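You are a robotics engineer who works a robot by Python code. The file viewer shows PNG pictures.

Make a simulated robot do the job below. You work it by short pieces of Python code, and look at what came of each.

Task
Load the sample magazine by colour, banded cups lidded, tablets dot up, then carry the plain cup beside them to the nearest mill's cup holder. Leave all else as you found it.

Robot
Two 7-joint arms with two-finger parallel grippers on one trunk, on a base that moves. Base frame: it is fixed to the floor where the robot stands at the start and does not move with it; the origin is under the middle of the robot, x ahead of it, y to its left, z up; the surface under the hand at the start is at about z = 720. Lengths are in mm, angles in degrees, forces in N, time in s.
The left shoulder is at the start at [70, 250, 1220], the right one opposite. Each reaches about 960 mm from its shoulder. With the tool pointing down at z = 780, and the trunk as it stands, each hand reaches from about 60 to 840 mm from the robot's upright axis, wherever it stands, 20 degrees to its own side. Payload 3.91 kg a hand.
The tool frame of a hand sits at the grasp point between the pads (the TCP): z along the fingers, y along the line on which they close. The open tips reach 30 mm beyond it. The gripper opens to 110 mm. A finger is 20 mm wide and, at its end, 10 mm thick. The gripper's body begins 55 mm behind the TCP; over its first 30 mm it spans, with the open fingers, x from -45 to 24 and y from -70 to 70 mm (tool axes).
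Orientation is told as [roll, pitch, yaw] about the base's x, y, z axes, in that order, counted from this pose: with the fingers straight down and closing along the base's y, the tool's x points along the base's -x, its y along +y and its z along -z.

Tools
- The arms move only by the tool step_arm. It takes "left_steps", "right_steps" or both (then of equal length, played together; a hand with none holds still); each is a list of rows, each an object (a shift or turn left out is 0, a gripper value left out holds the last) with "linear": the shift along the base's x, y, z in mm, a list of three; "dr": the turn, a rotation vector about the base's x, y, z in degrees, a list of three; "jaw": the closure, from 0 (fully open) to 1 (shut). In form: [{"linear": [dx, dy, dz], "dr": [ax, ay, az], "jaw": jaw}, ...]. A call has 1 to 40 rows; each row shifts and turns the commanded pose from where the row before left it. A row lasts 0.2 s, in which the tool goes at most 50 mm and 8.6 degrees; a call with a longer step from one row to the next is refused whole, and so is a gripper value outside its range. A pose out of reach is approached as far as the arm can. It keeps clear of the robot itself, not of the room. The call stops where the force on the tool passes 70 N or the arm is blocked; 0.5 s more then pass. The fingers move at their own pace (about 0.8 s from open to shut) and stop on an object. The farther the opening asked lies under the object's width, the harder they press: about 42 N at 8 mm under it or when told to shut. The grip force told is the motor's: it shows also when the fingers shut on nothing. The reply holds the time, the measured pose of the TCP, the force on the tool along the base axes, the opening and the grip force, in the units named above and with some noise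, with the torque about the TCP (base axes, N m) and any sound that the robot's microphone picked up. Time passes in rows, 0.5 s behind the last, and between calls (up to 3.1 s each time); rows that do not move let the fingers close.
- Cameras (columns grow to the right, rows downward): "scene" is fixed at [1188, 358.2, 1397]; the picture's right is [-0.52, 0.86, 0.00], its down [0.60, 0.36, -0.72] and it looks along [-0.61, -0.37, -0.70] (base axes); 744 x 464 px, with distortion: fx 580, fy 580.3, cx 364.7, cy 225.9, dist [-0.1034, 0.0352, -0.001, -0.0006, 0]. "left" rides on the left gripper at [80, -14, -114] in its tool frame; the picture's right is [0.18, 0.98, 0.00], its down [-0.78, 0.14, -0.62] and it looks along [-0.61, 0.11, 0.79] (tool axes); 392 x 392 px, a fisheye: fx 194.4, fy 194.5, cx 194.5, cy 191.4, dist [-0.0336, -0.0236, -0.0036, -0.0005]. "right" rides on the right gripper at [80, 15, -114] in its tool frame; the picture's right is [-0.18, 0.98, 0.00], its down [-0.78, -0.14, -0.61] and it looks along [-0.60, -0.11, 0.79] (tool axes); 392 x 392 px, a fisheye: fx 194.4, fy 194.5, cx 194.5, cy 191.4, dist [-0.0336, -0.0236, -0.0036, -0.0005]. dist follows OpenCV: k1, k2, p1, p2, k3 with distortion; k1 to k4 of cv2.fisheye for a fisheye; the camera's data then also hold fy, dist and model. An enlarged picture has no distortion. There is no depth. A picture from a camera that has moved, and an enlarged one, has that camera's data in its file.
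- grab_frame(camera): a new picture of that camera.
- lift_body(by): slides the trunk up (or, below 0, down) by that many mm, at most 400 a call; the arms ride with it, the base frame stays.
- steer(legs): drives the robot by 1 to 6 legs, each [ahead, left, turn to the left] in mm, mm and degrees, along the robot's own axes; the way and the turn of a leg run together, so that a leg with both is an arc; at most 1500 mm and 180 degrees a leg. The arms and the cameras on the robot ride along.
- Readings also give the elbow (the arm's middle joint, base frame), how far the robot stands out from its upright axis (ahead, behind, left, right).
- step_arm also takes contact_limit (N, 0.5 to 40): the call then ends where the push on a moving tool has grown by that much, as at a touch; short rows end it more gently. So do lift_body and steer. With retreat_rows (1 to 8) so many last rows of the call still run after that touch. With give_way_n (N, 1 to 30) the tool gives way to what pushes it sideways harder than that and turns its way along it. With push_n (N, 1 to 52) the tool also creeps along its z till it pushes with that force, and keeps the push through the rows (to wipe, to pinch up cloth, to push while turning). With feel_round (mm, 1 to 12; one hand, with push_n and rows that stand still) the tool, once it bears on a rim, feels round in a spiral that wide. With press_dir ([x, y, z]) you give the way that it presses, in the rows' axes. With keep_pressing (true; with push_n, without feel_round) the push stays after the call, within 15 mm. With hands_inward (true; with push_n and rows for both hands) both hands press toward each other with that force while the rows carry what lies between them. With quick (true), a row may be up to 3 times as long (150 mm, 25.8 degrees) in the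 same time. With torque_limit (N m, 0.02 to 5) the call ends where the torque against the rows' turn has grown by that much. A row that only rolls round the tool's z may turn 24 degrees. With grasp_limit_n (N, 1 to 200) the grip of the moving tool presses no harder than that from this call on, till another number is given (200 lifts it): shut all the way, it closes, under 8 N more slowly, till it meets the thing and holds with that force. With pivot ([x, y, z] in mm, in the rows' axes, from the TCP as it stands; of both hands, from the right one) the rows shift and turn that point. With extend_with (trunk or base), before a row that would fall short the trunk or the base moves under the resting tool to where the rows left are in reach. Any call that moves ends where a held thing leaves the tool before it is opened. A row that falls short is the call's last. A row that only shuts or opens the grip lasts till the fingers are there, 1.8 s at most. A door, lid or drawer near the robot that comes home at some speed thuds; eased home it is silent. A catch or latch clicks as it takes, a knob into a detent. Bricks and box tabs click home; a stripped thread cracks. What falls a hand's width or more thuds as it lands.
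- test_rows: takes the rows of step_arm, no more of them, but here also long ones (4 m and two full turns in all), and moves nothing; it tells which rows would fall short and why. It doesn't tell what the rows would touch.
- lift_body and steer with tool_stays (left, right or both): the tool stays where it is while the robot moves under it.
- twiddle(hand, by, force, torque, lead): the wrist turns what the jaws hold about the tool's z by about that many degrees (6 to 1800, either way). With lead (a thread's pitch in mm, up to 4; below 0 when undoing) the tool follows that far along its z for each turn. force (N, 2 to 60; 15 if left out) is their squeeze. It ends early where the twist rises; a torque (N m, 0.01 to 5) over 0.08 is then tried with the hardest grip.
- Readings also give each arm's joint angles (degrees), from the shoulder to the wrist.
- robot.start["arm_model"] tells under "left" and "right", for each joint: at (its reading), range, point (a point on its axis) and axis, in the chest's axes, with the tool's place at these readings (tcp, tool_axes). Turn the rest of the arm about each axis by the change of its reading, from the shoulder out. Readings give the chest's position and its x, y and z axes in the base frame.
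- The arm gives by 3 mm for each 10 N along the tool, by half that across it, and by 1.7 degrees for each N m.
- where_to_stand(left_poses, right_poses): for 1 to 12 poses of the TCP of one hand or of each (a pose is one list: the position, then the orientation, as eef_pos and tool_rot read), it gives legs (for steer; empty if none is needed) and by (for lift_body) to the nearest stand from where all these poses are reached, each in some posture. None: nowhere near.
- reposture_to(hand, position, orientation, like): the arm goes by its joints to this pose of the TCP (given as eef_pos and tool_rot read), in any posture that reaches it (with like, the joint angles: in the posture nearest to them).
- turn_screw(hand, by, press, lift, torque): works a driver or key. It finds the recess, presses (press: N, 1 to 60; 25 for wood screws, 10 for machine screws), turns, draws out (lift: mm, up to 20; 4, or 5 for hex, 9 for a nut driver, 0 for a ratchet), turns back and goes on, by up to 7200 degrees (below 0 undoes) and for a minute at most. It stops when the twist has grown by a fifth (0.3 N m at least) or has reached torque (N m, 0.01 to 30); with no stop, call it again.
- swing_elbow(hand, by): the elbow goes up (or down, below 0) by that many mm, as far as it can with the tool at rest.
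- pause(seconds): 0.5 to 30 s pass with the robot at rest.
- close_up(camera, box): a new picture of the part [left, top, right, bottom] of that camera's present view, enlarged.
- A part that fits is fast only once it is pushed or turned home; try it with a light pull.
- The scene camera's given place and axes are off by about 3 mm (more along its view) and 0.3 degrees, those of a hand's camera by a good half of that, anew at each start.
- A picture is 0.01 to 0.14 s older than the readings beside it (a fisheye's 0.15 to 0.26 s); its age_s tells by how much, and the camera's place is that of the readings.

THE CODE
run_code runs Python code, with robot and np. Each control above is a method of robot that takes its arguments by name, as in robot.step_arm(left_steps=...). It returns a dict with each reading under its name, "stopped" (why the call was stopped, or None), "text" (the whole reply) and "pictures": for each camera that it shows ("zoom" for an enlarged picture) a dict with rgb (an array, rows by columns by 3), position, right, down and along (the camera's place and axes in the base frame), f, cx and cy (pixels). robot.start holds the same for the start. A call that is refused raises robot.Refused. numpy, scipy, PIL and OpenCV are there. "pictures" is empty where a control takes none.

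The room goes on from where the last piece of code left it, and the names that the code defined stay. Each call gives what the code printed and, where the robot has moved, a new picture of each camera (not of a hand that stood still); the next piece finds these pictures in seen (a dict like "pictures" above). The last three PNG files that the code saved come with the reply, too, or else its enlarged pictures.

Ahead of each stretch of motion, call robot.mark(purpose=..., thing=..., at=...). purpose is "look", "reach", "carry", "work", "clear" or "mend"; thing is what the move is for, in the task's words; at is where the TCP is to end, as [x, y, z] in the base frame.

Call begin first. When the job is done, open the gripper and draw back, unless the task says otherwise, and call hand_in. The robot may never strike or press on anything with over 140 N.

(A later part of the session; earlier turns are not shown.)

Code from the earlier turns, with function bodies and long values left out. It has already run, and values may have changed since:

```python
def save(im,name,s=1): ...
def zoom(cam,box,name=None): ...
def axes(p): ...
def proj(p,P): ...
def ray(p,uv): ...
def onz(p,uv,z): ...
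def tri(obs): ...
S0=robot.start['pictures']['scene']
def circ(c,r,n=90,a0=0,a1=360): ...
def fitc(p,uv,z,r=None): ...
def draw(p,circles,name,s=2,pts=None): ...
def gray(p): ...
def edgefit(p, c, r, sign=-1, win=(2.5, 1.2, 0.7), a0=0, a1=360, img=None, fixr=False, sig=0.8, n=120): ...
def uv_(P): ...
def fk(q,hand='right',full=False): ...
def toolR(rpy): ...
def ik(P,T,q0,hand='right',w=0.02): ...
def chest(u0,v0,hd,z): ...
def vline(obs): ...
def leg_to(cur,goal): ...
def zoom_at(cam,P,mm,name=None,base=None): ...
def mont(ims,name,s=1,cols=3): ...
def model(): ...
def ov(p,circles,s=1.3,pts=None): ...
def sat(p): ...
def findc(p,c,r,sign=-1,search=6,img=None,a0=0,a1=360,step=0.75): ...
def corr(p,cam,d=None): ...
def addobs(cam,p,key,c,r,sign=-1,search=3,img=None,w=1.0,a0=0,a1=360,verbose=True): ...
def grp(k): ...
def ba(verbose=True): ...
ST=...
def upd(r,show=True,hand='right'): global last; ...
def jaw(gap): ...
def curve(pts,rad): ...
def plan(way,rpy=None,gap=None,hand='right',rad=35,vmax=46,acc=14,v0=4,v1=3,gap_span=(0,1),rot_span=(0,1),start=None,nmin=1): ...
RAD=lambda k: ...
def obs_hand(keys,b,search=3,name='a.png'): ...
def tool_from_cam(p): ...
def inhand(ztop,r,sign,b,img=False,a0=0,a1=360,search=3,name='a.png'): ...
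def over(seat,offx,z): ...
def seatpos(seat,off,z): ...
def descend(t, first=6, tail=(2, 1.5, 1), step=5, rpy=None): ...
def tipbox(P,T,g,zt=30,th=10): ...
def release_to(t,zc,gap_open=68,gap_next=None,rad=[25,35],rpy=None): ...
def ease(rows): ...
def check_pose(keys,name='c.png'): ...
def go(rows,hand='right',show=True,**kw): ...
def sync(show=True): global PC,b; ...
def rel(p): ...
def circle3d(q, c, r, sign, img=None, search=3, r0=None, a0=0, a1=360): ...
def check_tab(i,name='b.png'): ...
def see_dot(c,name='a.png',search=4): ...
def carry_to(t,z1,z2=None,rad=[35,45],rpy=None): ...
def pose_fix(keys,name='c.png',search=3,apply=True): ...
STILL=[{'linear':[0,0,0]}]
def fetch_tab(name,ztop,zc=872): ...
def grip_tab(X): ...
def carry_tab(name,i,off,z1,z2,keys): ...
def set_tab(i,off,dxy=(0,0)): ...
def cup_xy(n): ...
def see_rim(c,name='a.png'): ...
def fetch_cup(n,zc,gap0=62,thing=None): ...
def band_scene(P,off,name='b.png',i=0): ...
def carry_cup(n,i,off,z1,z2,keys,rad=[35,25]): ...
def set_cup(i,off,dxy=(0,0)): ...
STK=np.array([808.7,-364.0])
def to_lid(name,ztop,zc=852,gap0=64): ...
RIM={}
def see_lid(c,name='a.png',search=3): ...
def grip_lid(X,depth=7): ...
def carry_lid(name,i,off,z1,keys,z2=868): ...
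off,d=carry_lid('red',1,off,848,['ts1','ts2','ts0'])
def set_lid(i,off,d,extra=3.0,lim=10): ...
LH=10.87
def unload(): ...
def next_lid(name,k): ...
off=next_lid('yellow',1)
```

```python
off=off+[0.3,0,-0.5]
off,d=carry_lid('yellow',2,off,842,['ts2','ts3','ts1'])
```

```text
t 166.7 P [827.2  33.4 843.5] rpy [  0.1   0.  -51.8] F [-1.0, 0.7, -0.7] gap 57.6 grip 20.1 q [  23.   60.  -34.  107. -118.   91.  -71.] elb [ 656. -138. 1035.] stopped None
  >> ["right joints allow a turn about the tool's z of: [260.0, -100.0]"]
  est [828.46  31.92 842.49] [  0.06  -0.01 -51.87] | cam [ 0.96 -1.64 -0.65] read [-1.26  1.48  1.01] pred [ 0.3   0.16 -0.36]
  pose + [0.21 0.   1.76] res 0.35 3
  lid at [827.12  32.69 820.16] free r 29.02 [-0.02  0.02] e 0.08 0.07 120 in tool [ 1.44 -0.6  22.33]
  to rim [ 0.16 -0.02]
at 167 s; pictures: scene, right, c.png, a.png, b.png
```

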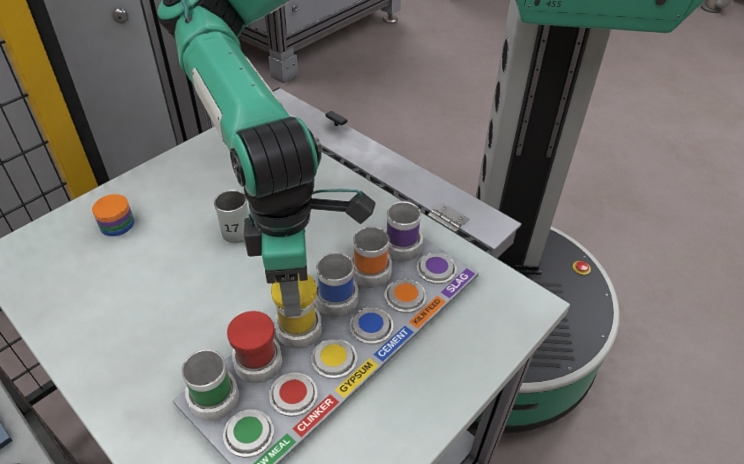

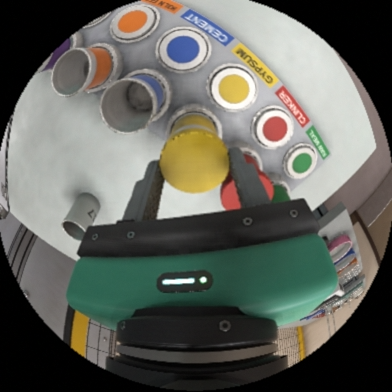

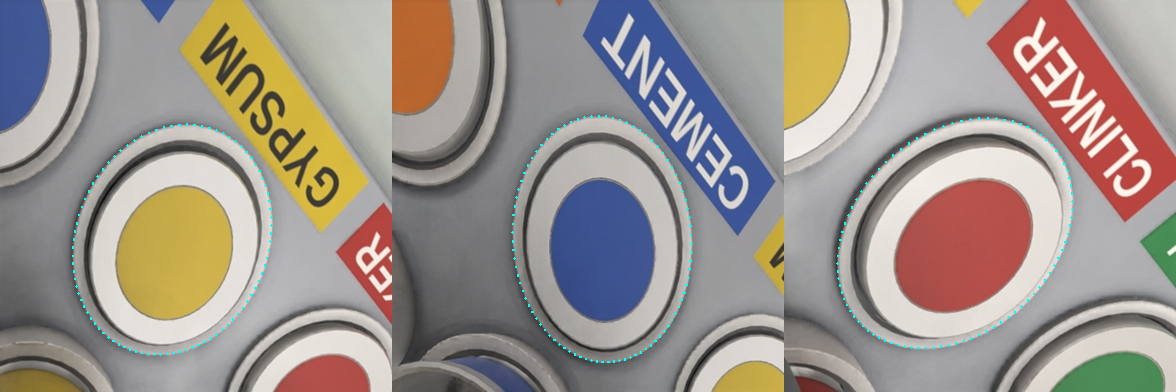

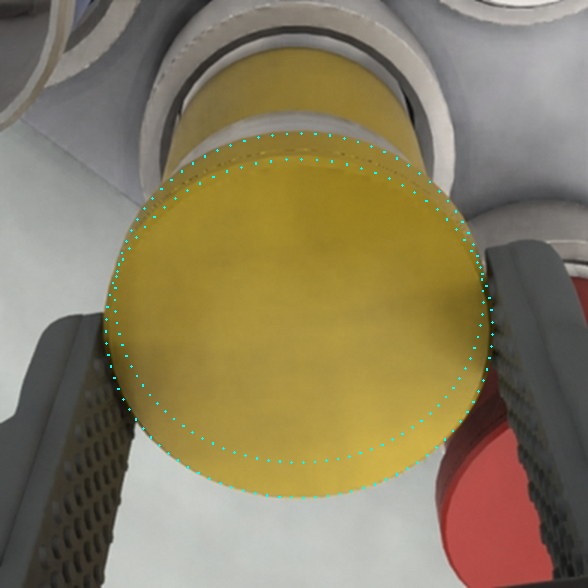

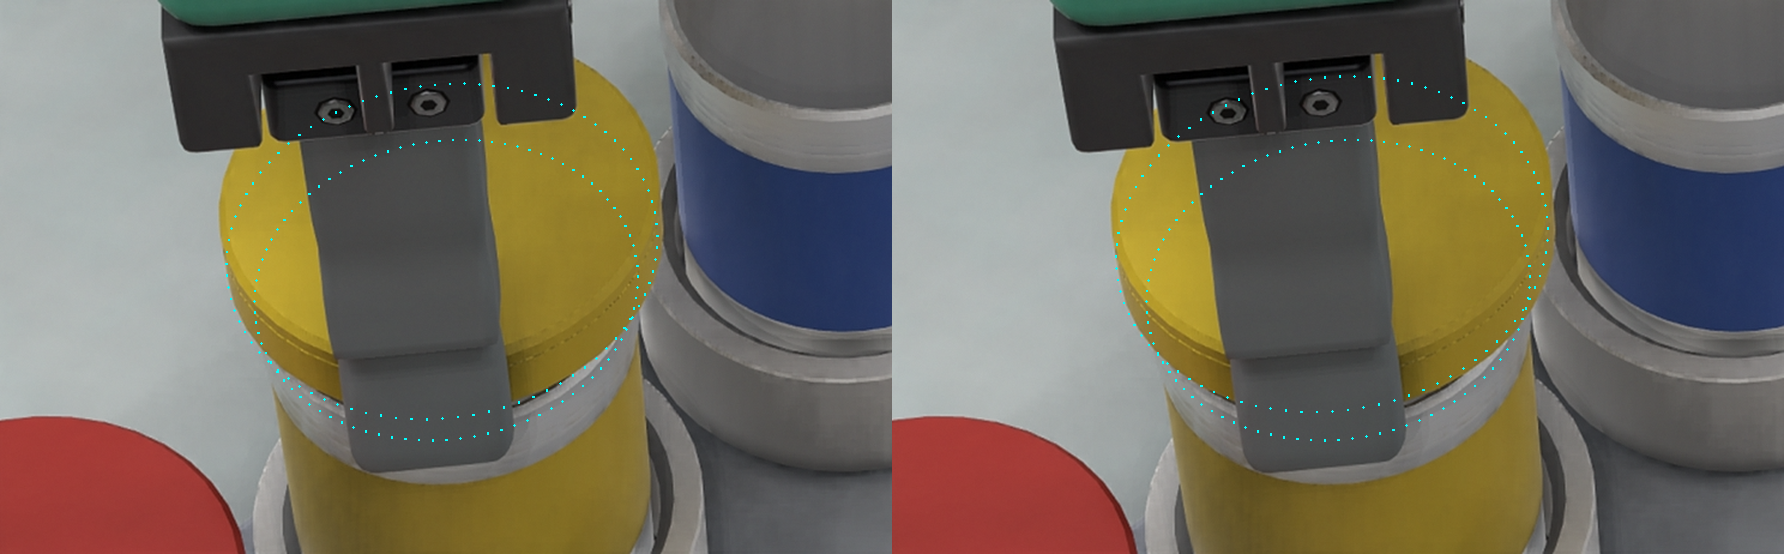

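```python
X,o=set_lid(2,off,np.array([0,0.1,1.4]),extra=3.0,lim=12)
assert 'snap' in last['text'] and X[2]<806.6
off=next_lid('orange',2)
zoom_at('scene',RIM[2]-[0,0,20],60,'c.png',base=S0);
```

```text
t 168.9 P [827.5  32.9 827.3] rpy [  0.1   0.  -51.9] F [-0.4, -0.7, 10.1] gap 57.6 grip 20.0 q [  23.   59.  -35.  106. -120.   90.  -71.] elb [ 655. -135. 1026.] stopped None
  >> ["right joints allow a turn about the tool's z of: [270.0, -100.0]", 'heard: snap']
  est [827.69  32.52 826.67] [  0.05  -0.01 -51.86] | cam [ 0.19 -0.38 -0.63] read [-0.19  0.38  0.63] pred None
  pose + [0.72 0.12 0.72] res 0.17 3
  lid at [826.37  33.27 804.33] free r 29.06 [-0.04  0.06] e 0.05 0.07 120 in tool [ 1.41 -0.6  22.33]
  lid top [827.09  33.39 805.06] to rim [ 0.19 -0.71]
t 173.3 P [ 809.5 -364.6  801.8] rpy [  0.    0.  -51.9] F [0.7, -0.8, -0.1] gap 77.7 grip 0.1 q [   1.   99.  -54.   83.  -67.   41. -124.] elb [ 625. -236. 1265.] stopped None
  >> ["right joints allow a turn about the tool's z of: [360.0, -50.0]"]
  est [ 809.1  -364.39  801.79] [ -0.03   0.   -51.96] | cam [-0.44 -0.53 -1.07] read [ 0.4  -0.21  0.01] pred [0.04 0.73 1.07]
  lid at [ 809.02 -362.51  761.86] free r 29.18 [-0.14  0.18] e 0.0 0.07 120 in tool [ 1.53  1.12 39.93]
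t 176.0 P [ 809.7 -360.9  784.3] rpy [  0.1   0.  -52. ] F [-0.3, 0.8, 1.0] gap 57.8 grip 20.7 q [   1.   97.  -53.   82.  -70.   41. -123.] elb [ 622. -240. 1252.] stopped None
  >> ["right joints allow a turn about the tool's z of: [360.0, -50.0]"]
  est [ 809.67 -361.62  784.15] [  0.03  -0.03 -51.99] | cam [ 0.19 -0.18 -0.87] read [0.03 0.72 0.15] pred [-0.22 -0.54  0.71]
  lid at [ 810.   -363.42  761.86] free r 29.15 [-0.1   0.15] e 0.05 0.07 120 in tool [-1.61 -0.86 22.29]
at 176 s; pictures: scene, right, a.png, b.png, c.png
```

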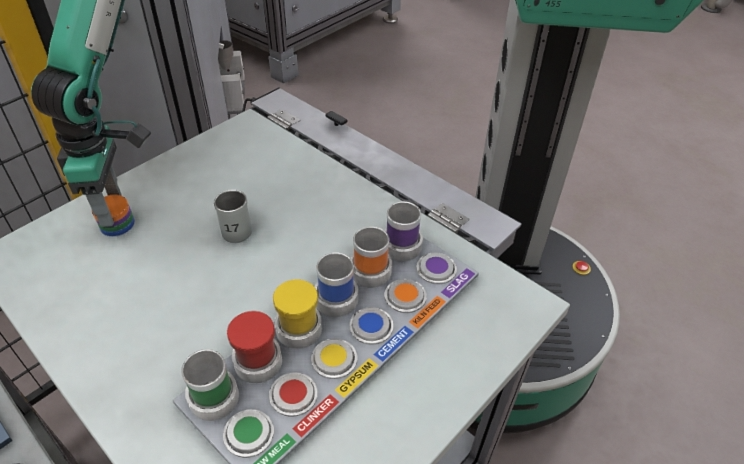

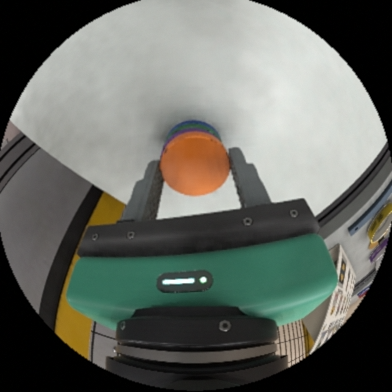

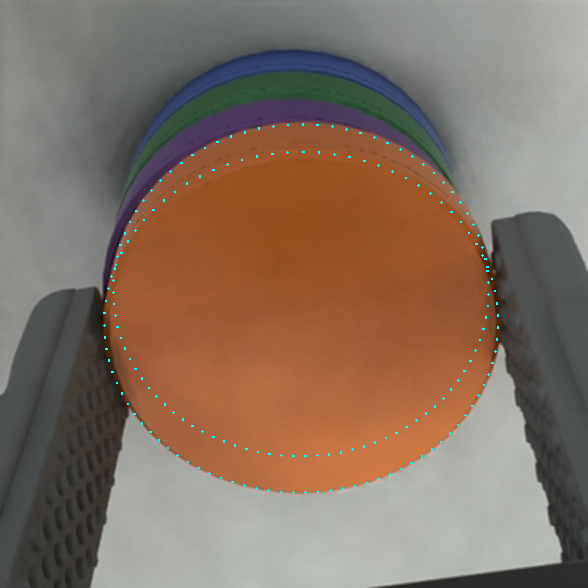

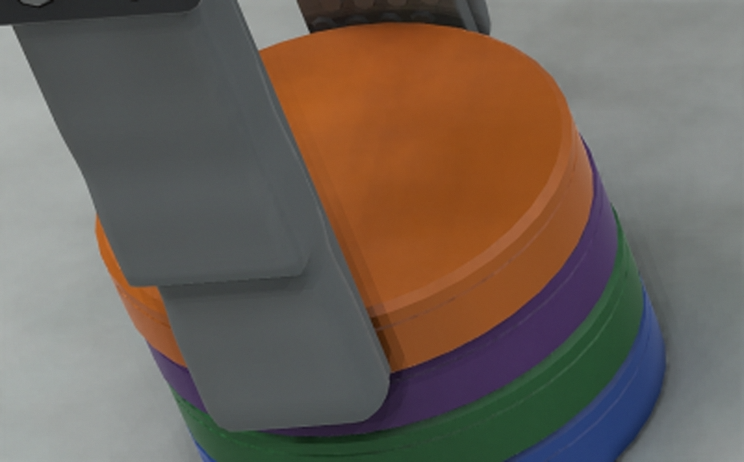

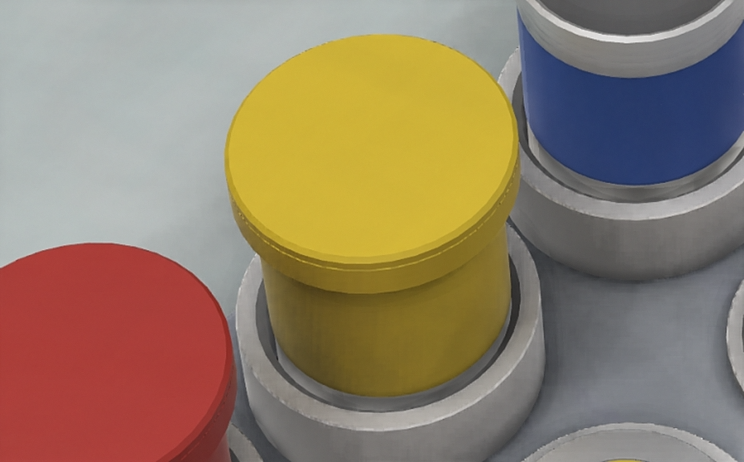

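```python
off=off+[0.3,0,-0.5]
off,d=carry_lid('orange',4,off,842,['ts4','ts5','ts3'])
```

```text
t 179.7 P [682.8  65.6 840.1] rpy [ -0.1  -0.1 -51.9] F [-0.6, 0.7, -0.3] gap 57.8 grip 20.0 q [  10.   59.  -33.  129. -126.   95.  -52.] elb [ 618. -162. 1013.] stopped None
  >> ["right joints allow a turn about the tool's z of: [240.0, -130.0]"]
  est [682.49  65.2  840.65] [ -0.01  -0.04 -51.95] | cam [-0.37 -0.21 -0.38] read [ 0.31  0.4  -0.55] pred [ 0.06 -0.19  0.93]
  pose + [-0.02 -0.93  0.74] res 0.13 3
  lid at [682.42  63.99 818.87] free r 28.93 [ 0.05 -0.06] e 0.05 0.05 120 in tool [-0.9  -0.8  21.79]
  to rim [ 0.26 -0.54]
at 180 s; pictures: scene, right, c.png, a.png, b.png
```

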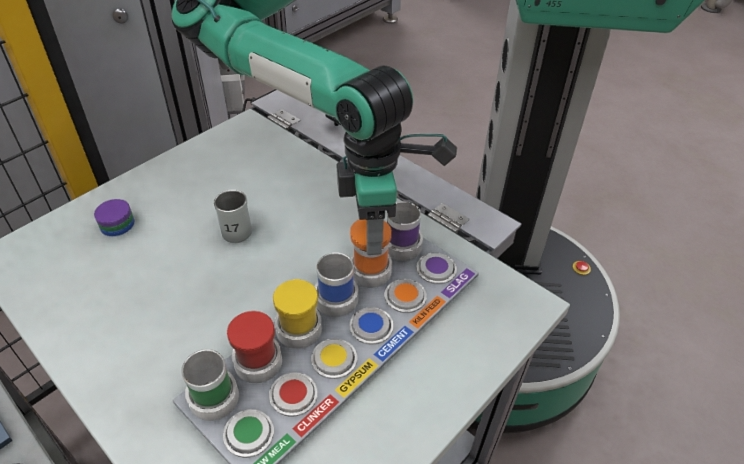

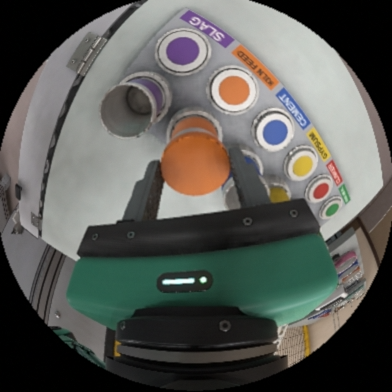

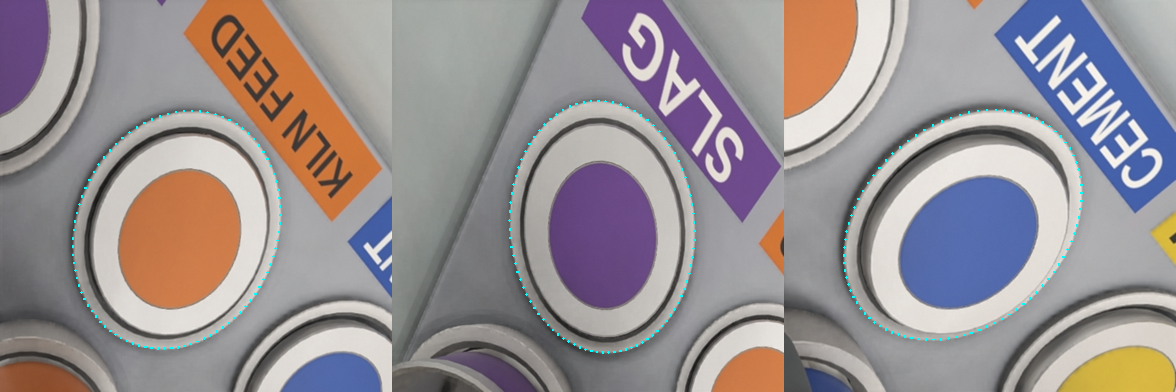

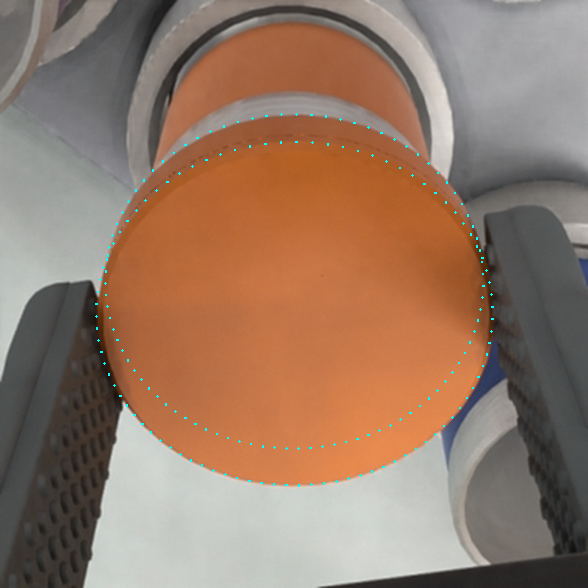

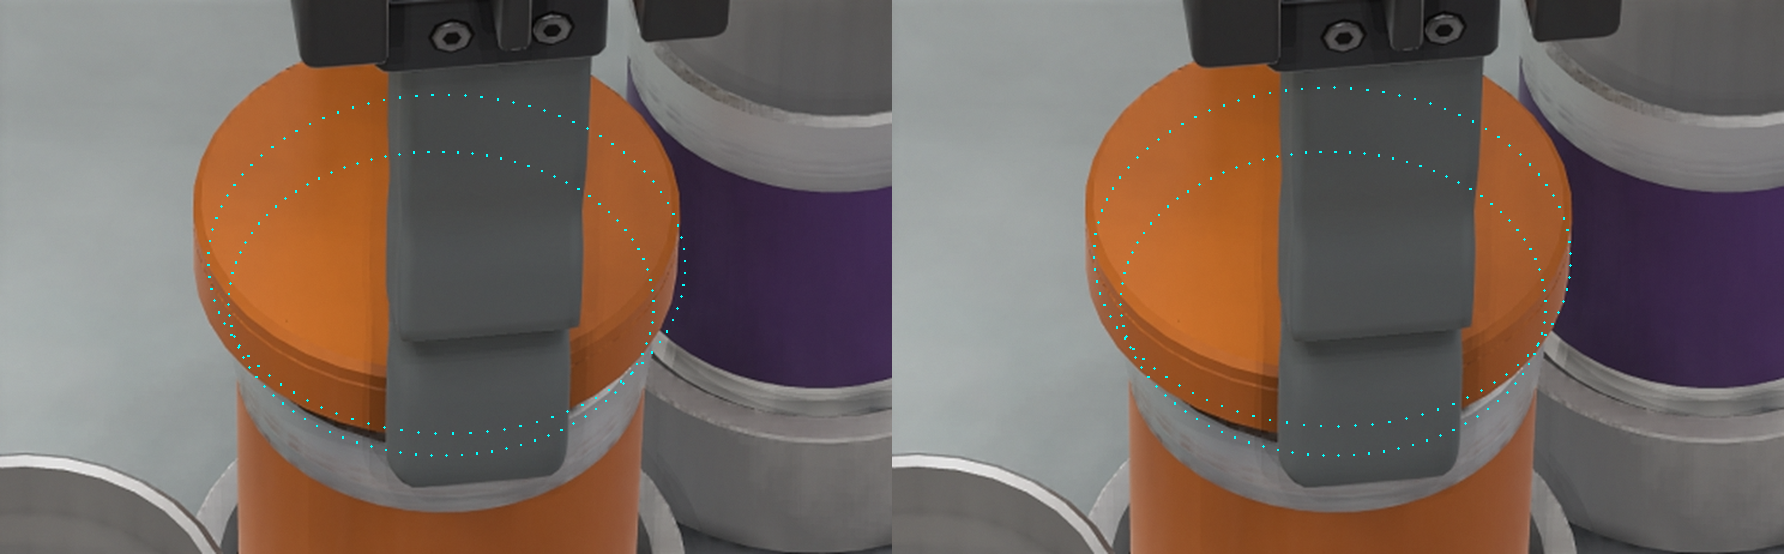

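```python
X,o=set_lid(4,off,np.array([0.6,-1.1,0.7]),extra=3.0,lim=12)
assert 'snap' in last['text'] and X[2]<806.6
off=next_lid('purple',3)
zoom_at('scene',RIM[4]-[0,0,20],60,'c.png',base=S0);
```

```text
t 181.8 P [683.   66.4 826.9] rpy [  0.   -0.2 -51.9] F [-2.6, -1.1, 8.3] gap 57.8 grip 20.3 q [  10.   58.  -34.  128. -127.   93.  -53.] elb [ 617. -163. 1008.] stopped None
  >> ["right joints allow a turn about the tool's z of: [250.0, -130.0]", 'heard: snap']
  est [682.85  65.73 827.09] [ -0.    -0.13 -51.88] | cam [-0.15 -0.67  0.19] read [ 0.15  0.67 -0.19] pred None
  pose + [ 0.18 -0.25  1.09] res 0.06 3
  lid at [682.89  64.43 805.31] free r 28.99 [ 0.01 -0.02] e 0.05 0.05 120 in tool [-1.   -0.77 21.79]
  lid top [683.08  64.18 806.4 ] to rim [-0.39 -0.73]
t 186.4 P [ 809.6 -363.2  790.8] rpy [ -0.2   0.2 -52.4] F [0.3, 0.1, 0.0] gap 77.9 grip 0.0 q [  -1.   98.  -52.   82.  -68.   40. -124.] elb [ 623. -239. 1258.] stopped None
  >> ["right joints allow a turn about the tool's z of: [360.0, -50.0]"]
  est [ 809.11 -363.94  790.93] [ -0.06   0.1  -52.19] | cam [-0.52 -1.01 -0.93] read [ 0.49  0.74 -0.13] pred [0.03 0.27 1.06]
  lid at [ 809.06 -365.04  750.99] free r 29.23 [-0.17  0.22] e 0.01 0.07 120 in tool [-0.92 -0.68 39.94]
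t 189.0 P [ 809.9 -364.4  774.2] rpy [  0.    0.2 -52. ] F [-0.4, -0.2, 1.3] gap 57.5 grip 20.0 q [  -1.   96.  -52.   80.  -69.   40. -124.] elb [ 622. -237. 1244.] stopped None
  >> ["right joints allow a turn about the tool's z of: [360.0, -50.0]"]
  est [ 809.33 -364.57  774.22] [ -0.     0.09 -52.01] | cam [-0.74 -0.02  0.25] read [ 0.57  0.17 -0.02] pred [ 0.16 -0.14 -0.23]
  lid at [ 809.08 -365.29  750.99] free r 28.95 [ 0.03 -0.06] e 0.05 0.04 120 in tool [-0.46 -0.64 23.23]
at 189 s; pictures: scene, right, a.png, b.png, c.png
```

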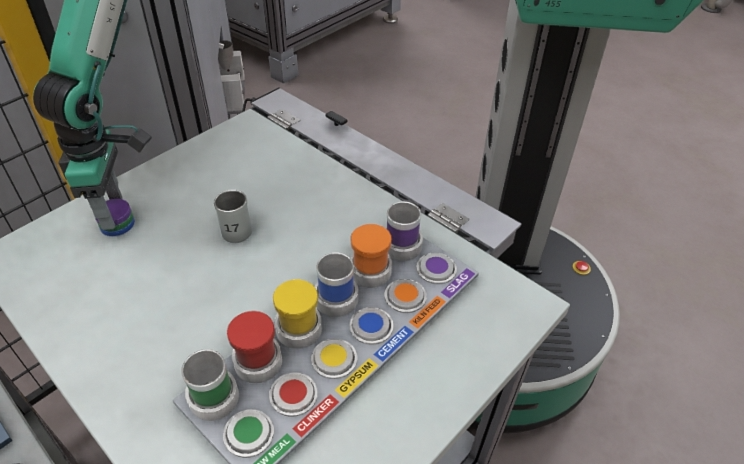

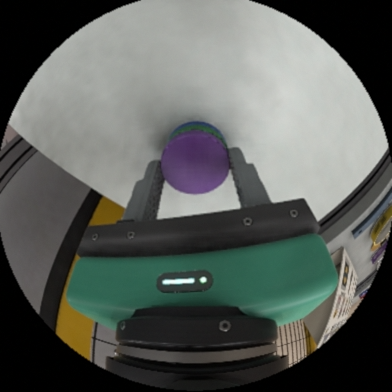

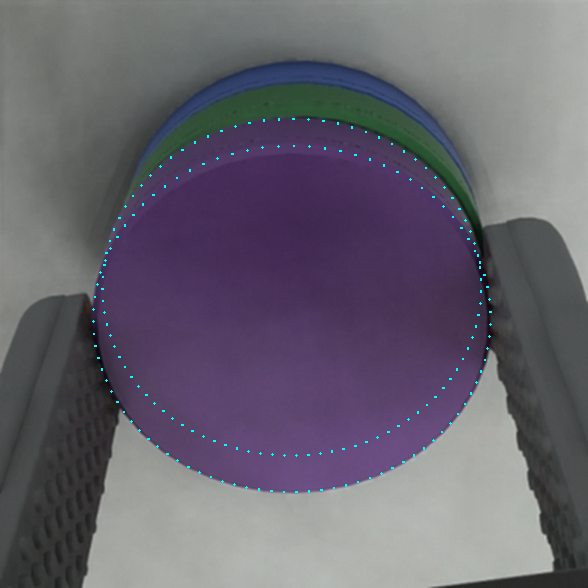

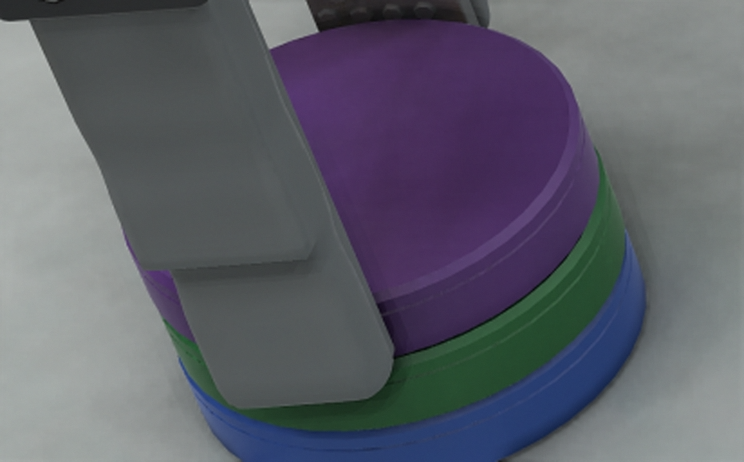

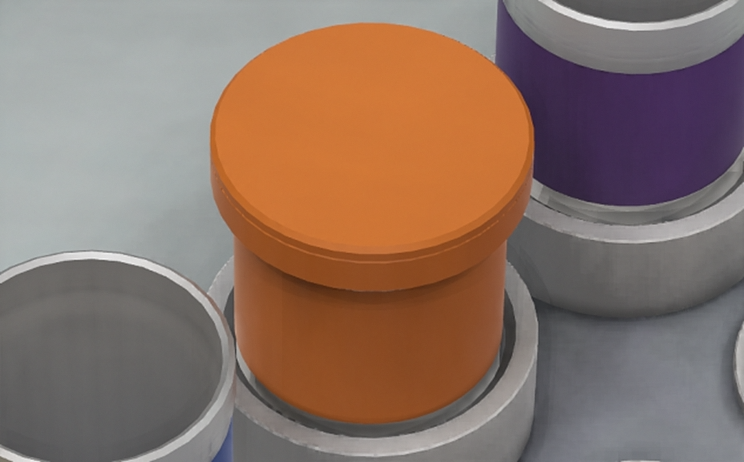

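```python
off,d=carry_lid('purple',5,off,842,['ts5','ts4','ts3'])
```

```text
t 193.0 P [611.5  78.9 843.7] rpy [  0.    0.2 -52. ] F [-0.2, 0.1, -0.1] gap 57.5 grip 20.1 q [   6.   57.  -35.  139. -132.   99.  -44.] elb [ 599. -163.  989.] stopped None
  >> ["right joints allow a turn about the tool's z of: [230.0, -140.0]"]
  est [610.57  78.66 843.5 ] [  0.     0.07 -52.02] | cam [0.07 0.32 0.26] read [0.93 0.24 0.2 ] pred [-1.   -0.56 -0.47]
  pose + [-0.31 -0.7   0.55] res 0.1 3
  lid at [610.2   77.92 820.27] free r 28.75 [ 0.14 -0.27] e 0.05 0.06 119 in tool [-0.39 -0.75 23.23]
  to rim [-0.85 -0.58]
at 193 s; pictures: scene, right, c.png, a.png, b.png
```

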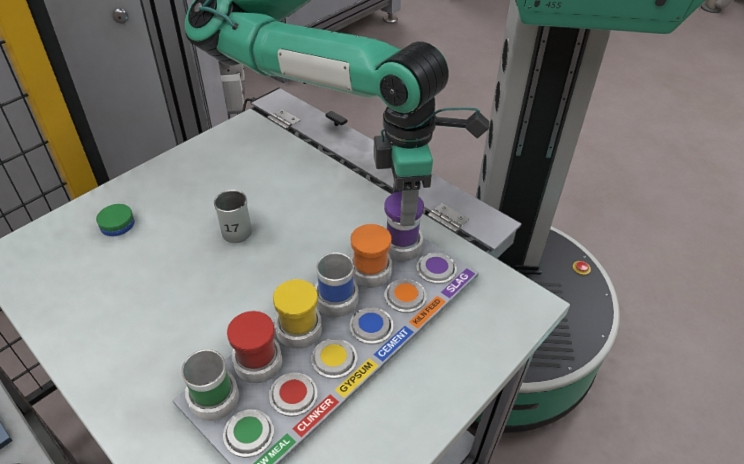

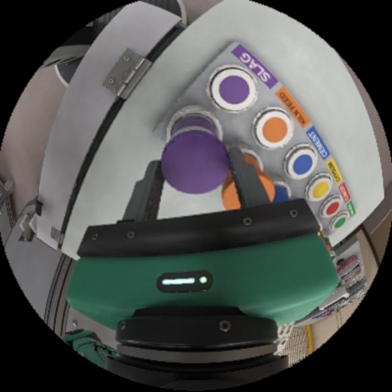

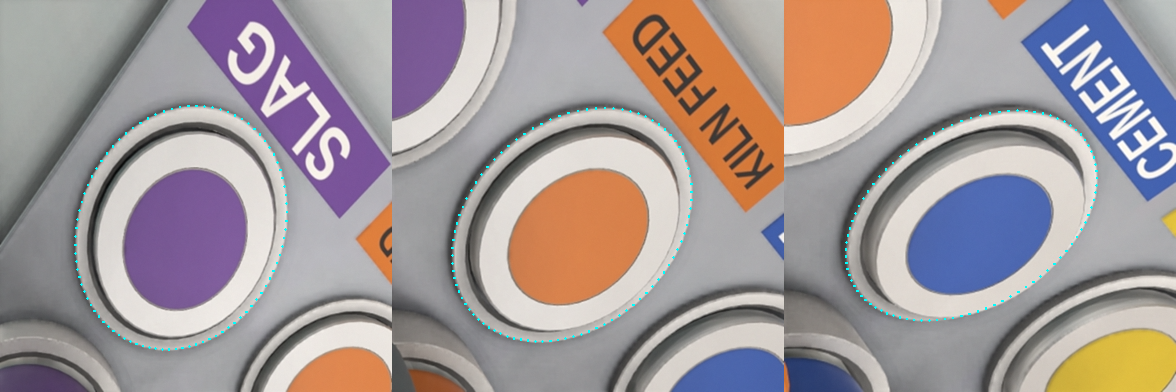

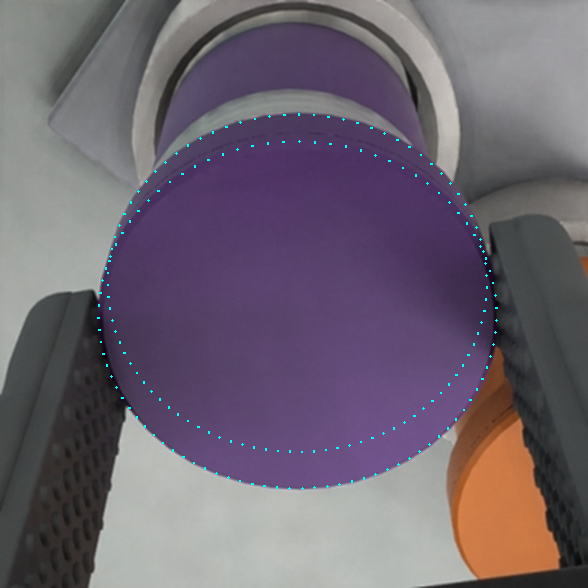

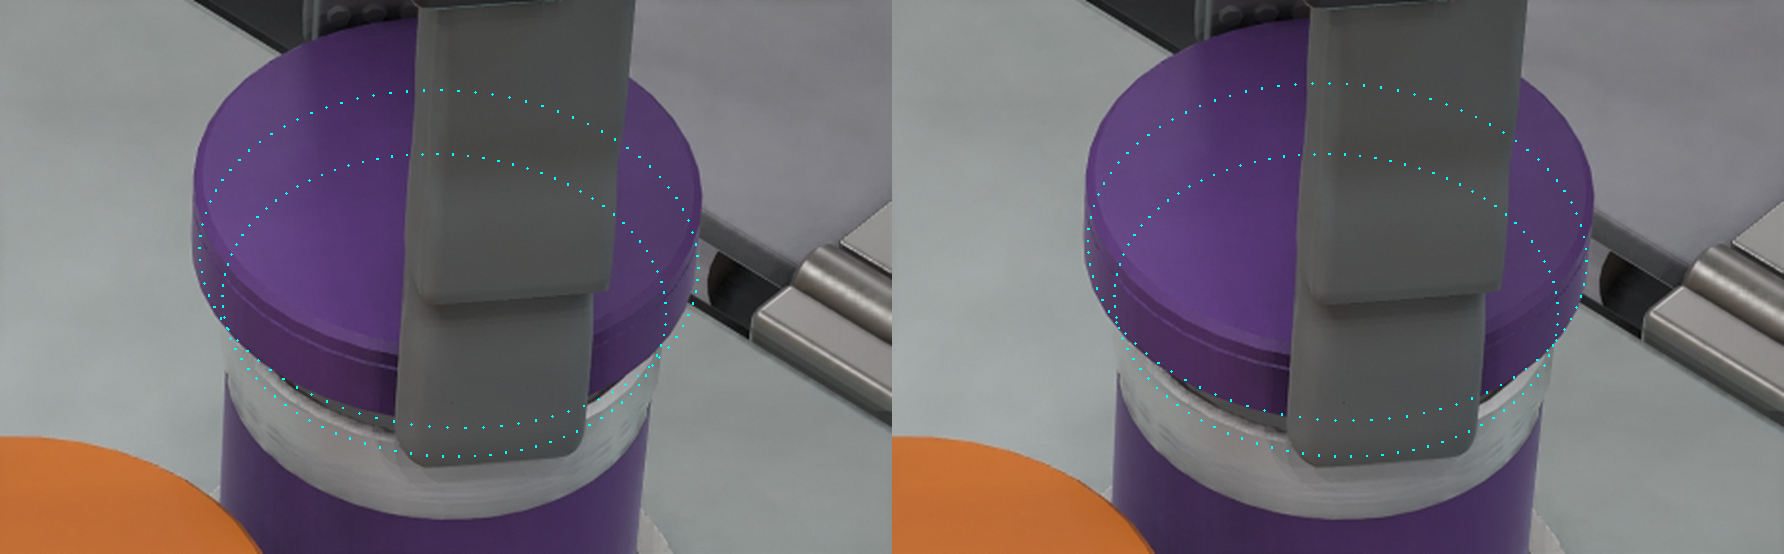

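```python
X,o=set_lid(5,off,np.array([0,-0.7,0.7]),extra=3.0,lim=12)
assert 'snap' in last['text'] and X[2]<806.8
off=next_lid('green',4)
zoom_at('scene',RIM[5]-[0,0,20],60,'c.png',base=S0);
```

```text
t 195.1 P [609.6  79.5 827.3] rpy [ -0.1  -0.4 -52.2] F [0.8, -1.5, 7.3] gap 57.5 grip 19.3 q [   5.   56.  -37.  137. -134.   97.  -44.] elb [ 595. -165.  987.] stopped None
  >> ["right joints allow a turn about the tool's z of: [240.0, -140.0]", 'heard: snap']
  est [609.35  78.91 826.56] [ -0.02  -0.22 -52.07] | cam [-0.61 -0.5   1.39] read [0.25 0.59 0.74] pred [ 0.35 -0.1  -2.13]
  pose + [-0.14 -0.94  1.92] res 0.06 2
  lid at [609.01  78.1  803.33] free r 28.74 [ 0.14 -0.27] e 0.05 0.05 118 in tool [-0.34 -0.76 23.23]
  lid top [608.87  77.16 805.26] to rim [0.49 0.19]
t 199.9 P [ 810.6 -364.2  780.1] rpy [ -0.1   0.1 -52.2] F [-0.1, -0.6, 0.0] gap 78.4 grip 0.1 q [  -2.   97.  -51.   81.  -69.   40. -124.] elb [ 624. -235. 1250.] stopped None
  >> ["right joints allow a turn about the tool's z of: [360.0, -50.0]"]
  est [ 809.88 -364.04  780.3 ] [ -0.05   0.04 -52.07] | cam [ 0.03 -0.22 -0.63] read [ 0.72 -0.16 -0.2 ] pred [-0.75  0.38  0.82]
  lid at [ 809.26 -364.11  740.12] free r 29.27 [-0.21  0.26] e 0.04 0.09 120 in tool [ 0.3  -0.5  40.18]
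t 203.1 P [ 807.7 -363.9  763.7] rpy [ -0.2   0.  -52.1] F [-0.6, -0.3, -0.8] gap 57.6 grip 20.2 q [  -2.   95.  -50.   80.  -70.   40. -123.] elb [ 628. -239. 1233.] stopped None
  >> ["right joints allow a turn about the tool's z of: [350.0, -50.0]"]
  est [ 808.28 -363.85  763.18] [ -0.09   0.   -52.06] | cam [-0.83 -0.03 -0.45] read [-0.58 -0.05  0.52] pred [ 1.41  0.08 -0.06]
  lid at [ 808.28 -364.94  740.12] free r 28.9 [ 0.06 -0.09] e 0.04 0.04 120 in tool [-0.85 -0.63 23.06]
at 203 s; pictures: scene, right, a.png, b.png, c.png
```

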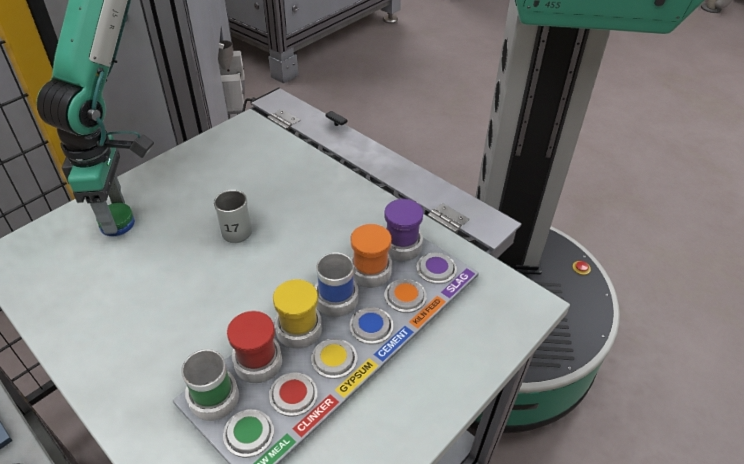

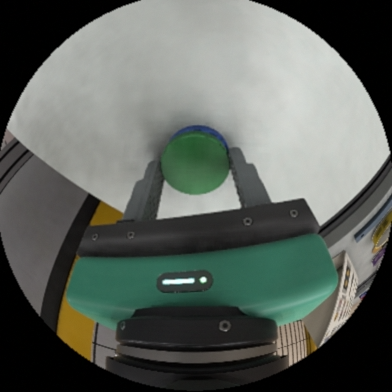

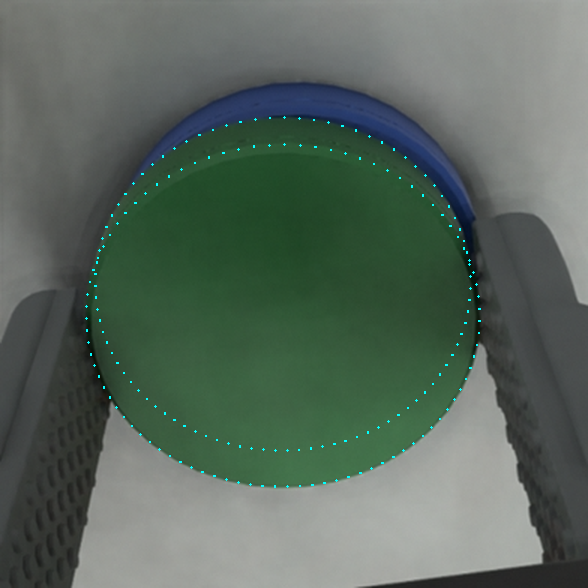

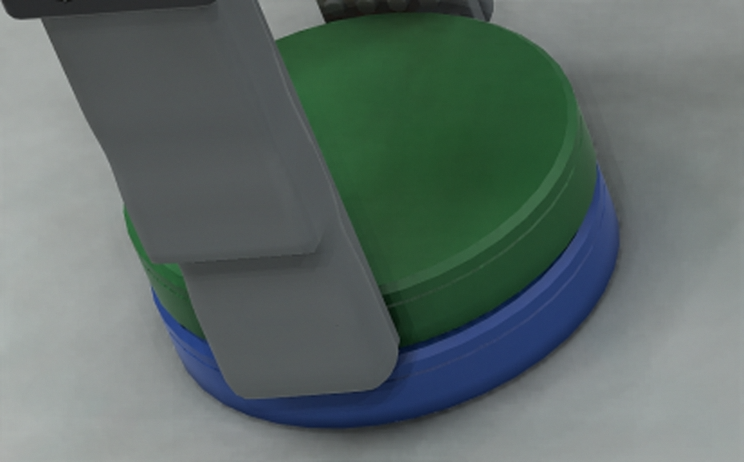

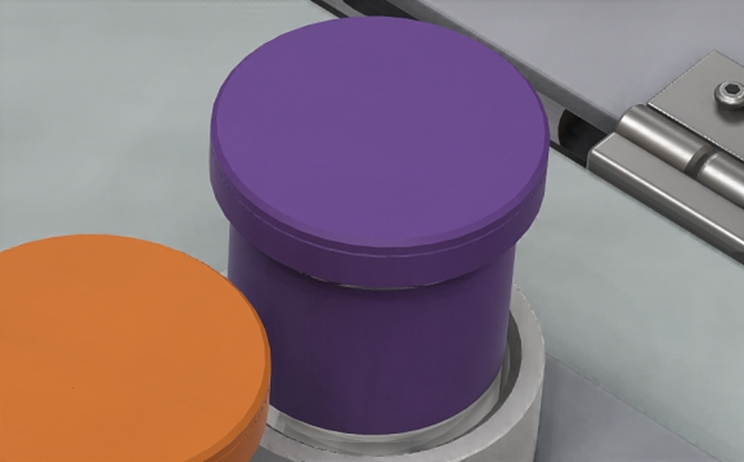

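```python
off,d=carry_lid('green',0,off,815,['ts0','ts1','ts2'])
```

```text
t 206.6 P [969.9   5.1 841.9] rpy [ -0.2  -0.1 -52.1] F [-0.7, 0.3, -0.2] gap 57.6 grip 20.0 q [  39.   52.  -37.   78. -120.   92.  -90.] elb [ 698.  -68. 1029.] stopped None
  >> ["right joints allow a turn about the tool's z of: [280.0, -80.0]"]
  est [970.78   4.5  842.66] [ -0.1   -0.04 -52.07] | cam [-0.11 -1.28  0.56] read [-0.88  0.6  -0.76] pred [0.99 0.68 0.2 ]
  pose + [0.34 0.82 0.7 ] res 0.08 3
  lid at [970.52   3.66 819.6 ] free r 28.69 [ 0.25 -0.3 ] e 0.05 0.04 120 in tool [-0.49 -0.68 23.06]
  to rim [1.28 0.46]
at 207 s; pictures: scene, right, c.png, a.png, b.png
```

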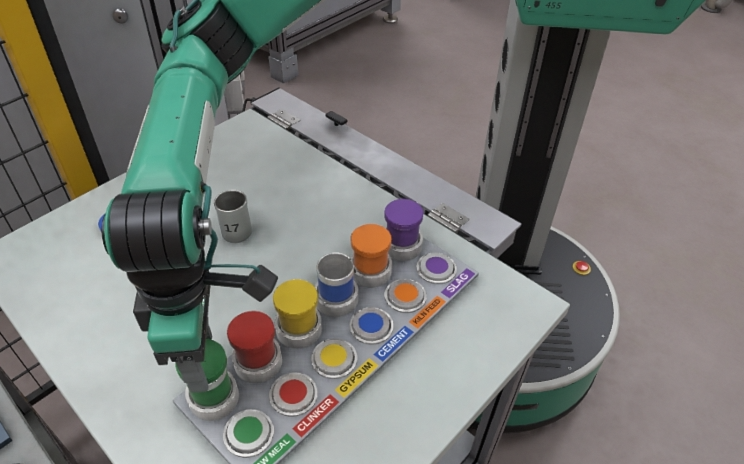

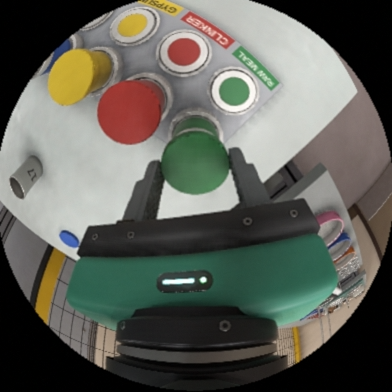

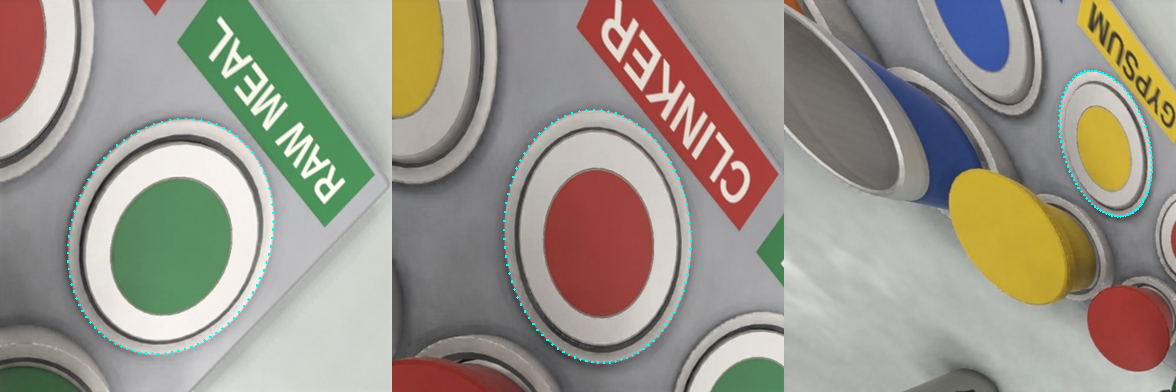

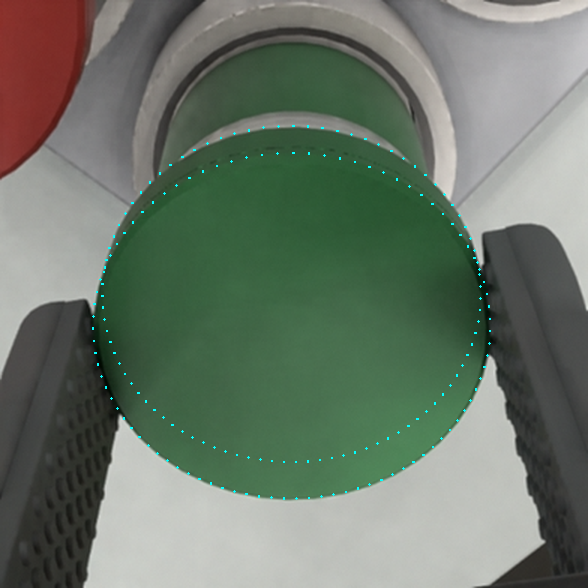

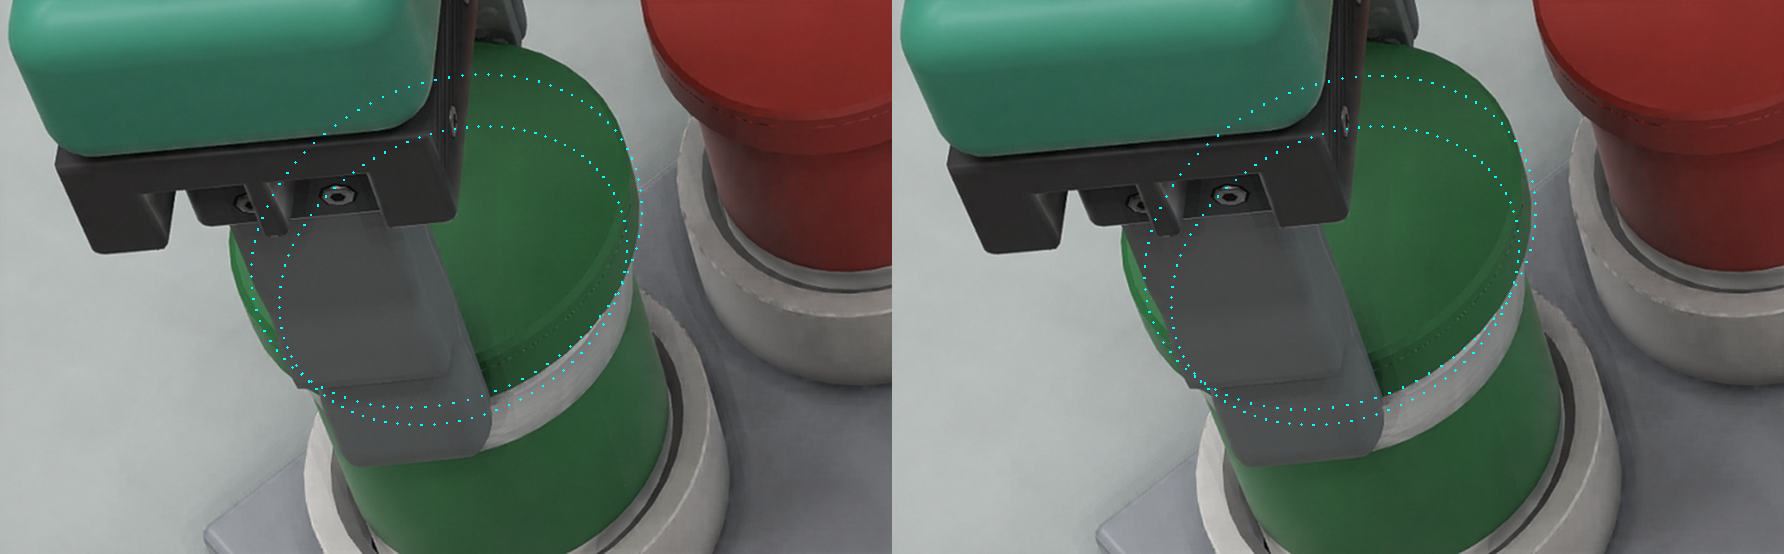

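```python
X,o=set_lid(0,off,np.array([0.5,0.4,0.7]),extra=3.3,lim=12)
assert 'snap' in last['text'] and X[2]<806.8
unload(); zt=783.6-LH*5
to_lid('blue',zt,zc=856,gap0=70)
X,o=see_lid([*STK,zt]); assert np.linalg.norm(X[:2]-STK)<4.5
off=grip_lid(X,depth=6.5)
zoom_at('scene',RIM[0]-[0,0,20],60,'c.png',base=S0);
```

```text
t 208.6 P [970.9   4.6 829.5] rpy [  0.   -0.1 -51.8] F [-1.9, -1.9, 5.1] gap 57.6 grip 20.3 q [  39.   51.  -37.   77. -120.   91.  -91.] elb [ 694.  -61. 1025.] stopped None
  >> ["right joints allow a turn about the tool's z of: [280.0, -80.0]", 'heard: snap']
  est [971.07   4.68 828.9 ] [ -0.02  -0.08 -51.71] | cam [ 0.17  0.08 -0.6 ] read [-0.17 -0.08  0.6 ] pred None
  pose + [ 0.68  0.71 -0.02] res 0.05 2
  lid at [970.99   3.81 805.84] free r 28.79 [ 0.17 -0.19] e 0.05 0.04 120 in tool [-0.61 -0.59 23.06]
  lid top [971.67   4.51 805.82] to rim [ 0.13 -0.39]
t 213.2 P [ 811.8 -363.2  770.2] rpy [  0.1   0.3 -52.1] F [0.4, 0.2, -0.2] gap 77.9 grip 0.1 q [   0.   95.  -52.   80.  -69.   41. -124.] elb [ 623. -241. 1240.] stopped None
  >> ["right joints allow a turn about the tool's z of: [350.0, -40.0]"]
  est [ 810.65 -364.03  769.8 ] [  0.04   0.17 -52.06] | cam [ 0.38 -1.21 -0.84] read [1.15 0.83 0.4 ] pred [-1.52  0.37  0.45]
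  lid at [ 810.12 -364.54  729.25] free r 29.4 [-0.28  0.39] e 0.01 0.11 120 in tool [-0.18 -0.77 40.55]
t 215.9 P [ 809.4 -362.5  752. ] rpy [  0.1   0.3 -52.1] F [0.4, 0.0, 0.9] gap 57.8 grip 20.3 q [  -0.   93.  -52.   78.  -71.   40. -124.] elb [ 621. -239. 1220.] stopped None
  >> ["right joints allow a turn about the tool's z of: [290.0, -50.0]"]
  est [ 809.51 -363.32  752.01] [  0.07   0.12 -52.05] | cam [-0.93  0.06 -0.73] read [-0.11  0.82 -0.01] pred [ 1.04 -0.88  0.74]
  lid at [ 809.54 -364.5   729.25] free r 29.22 [-0.16  0.22] e 0.05 0.08 120 in tool [-1.   -0.73 22.76]
at 216 s; pictures: scene, right, a.png, b.png, c.png
```

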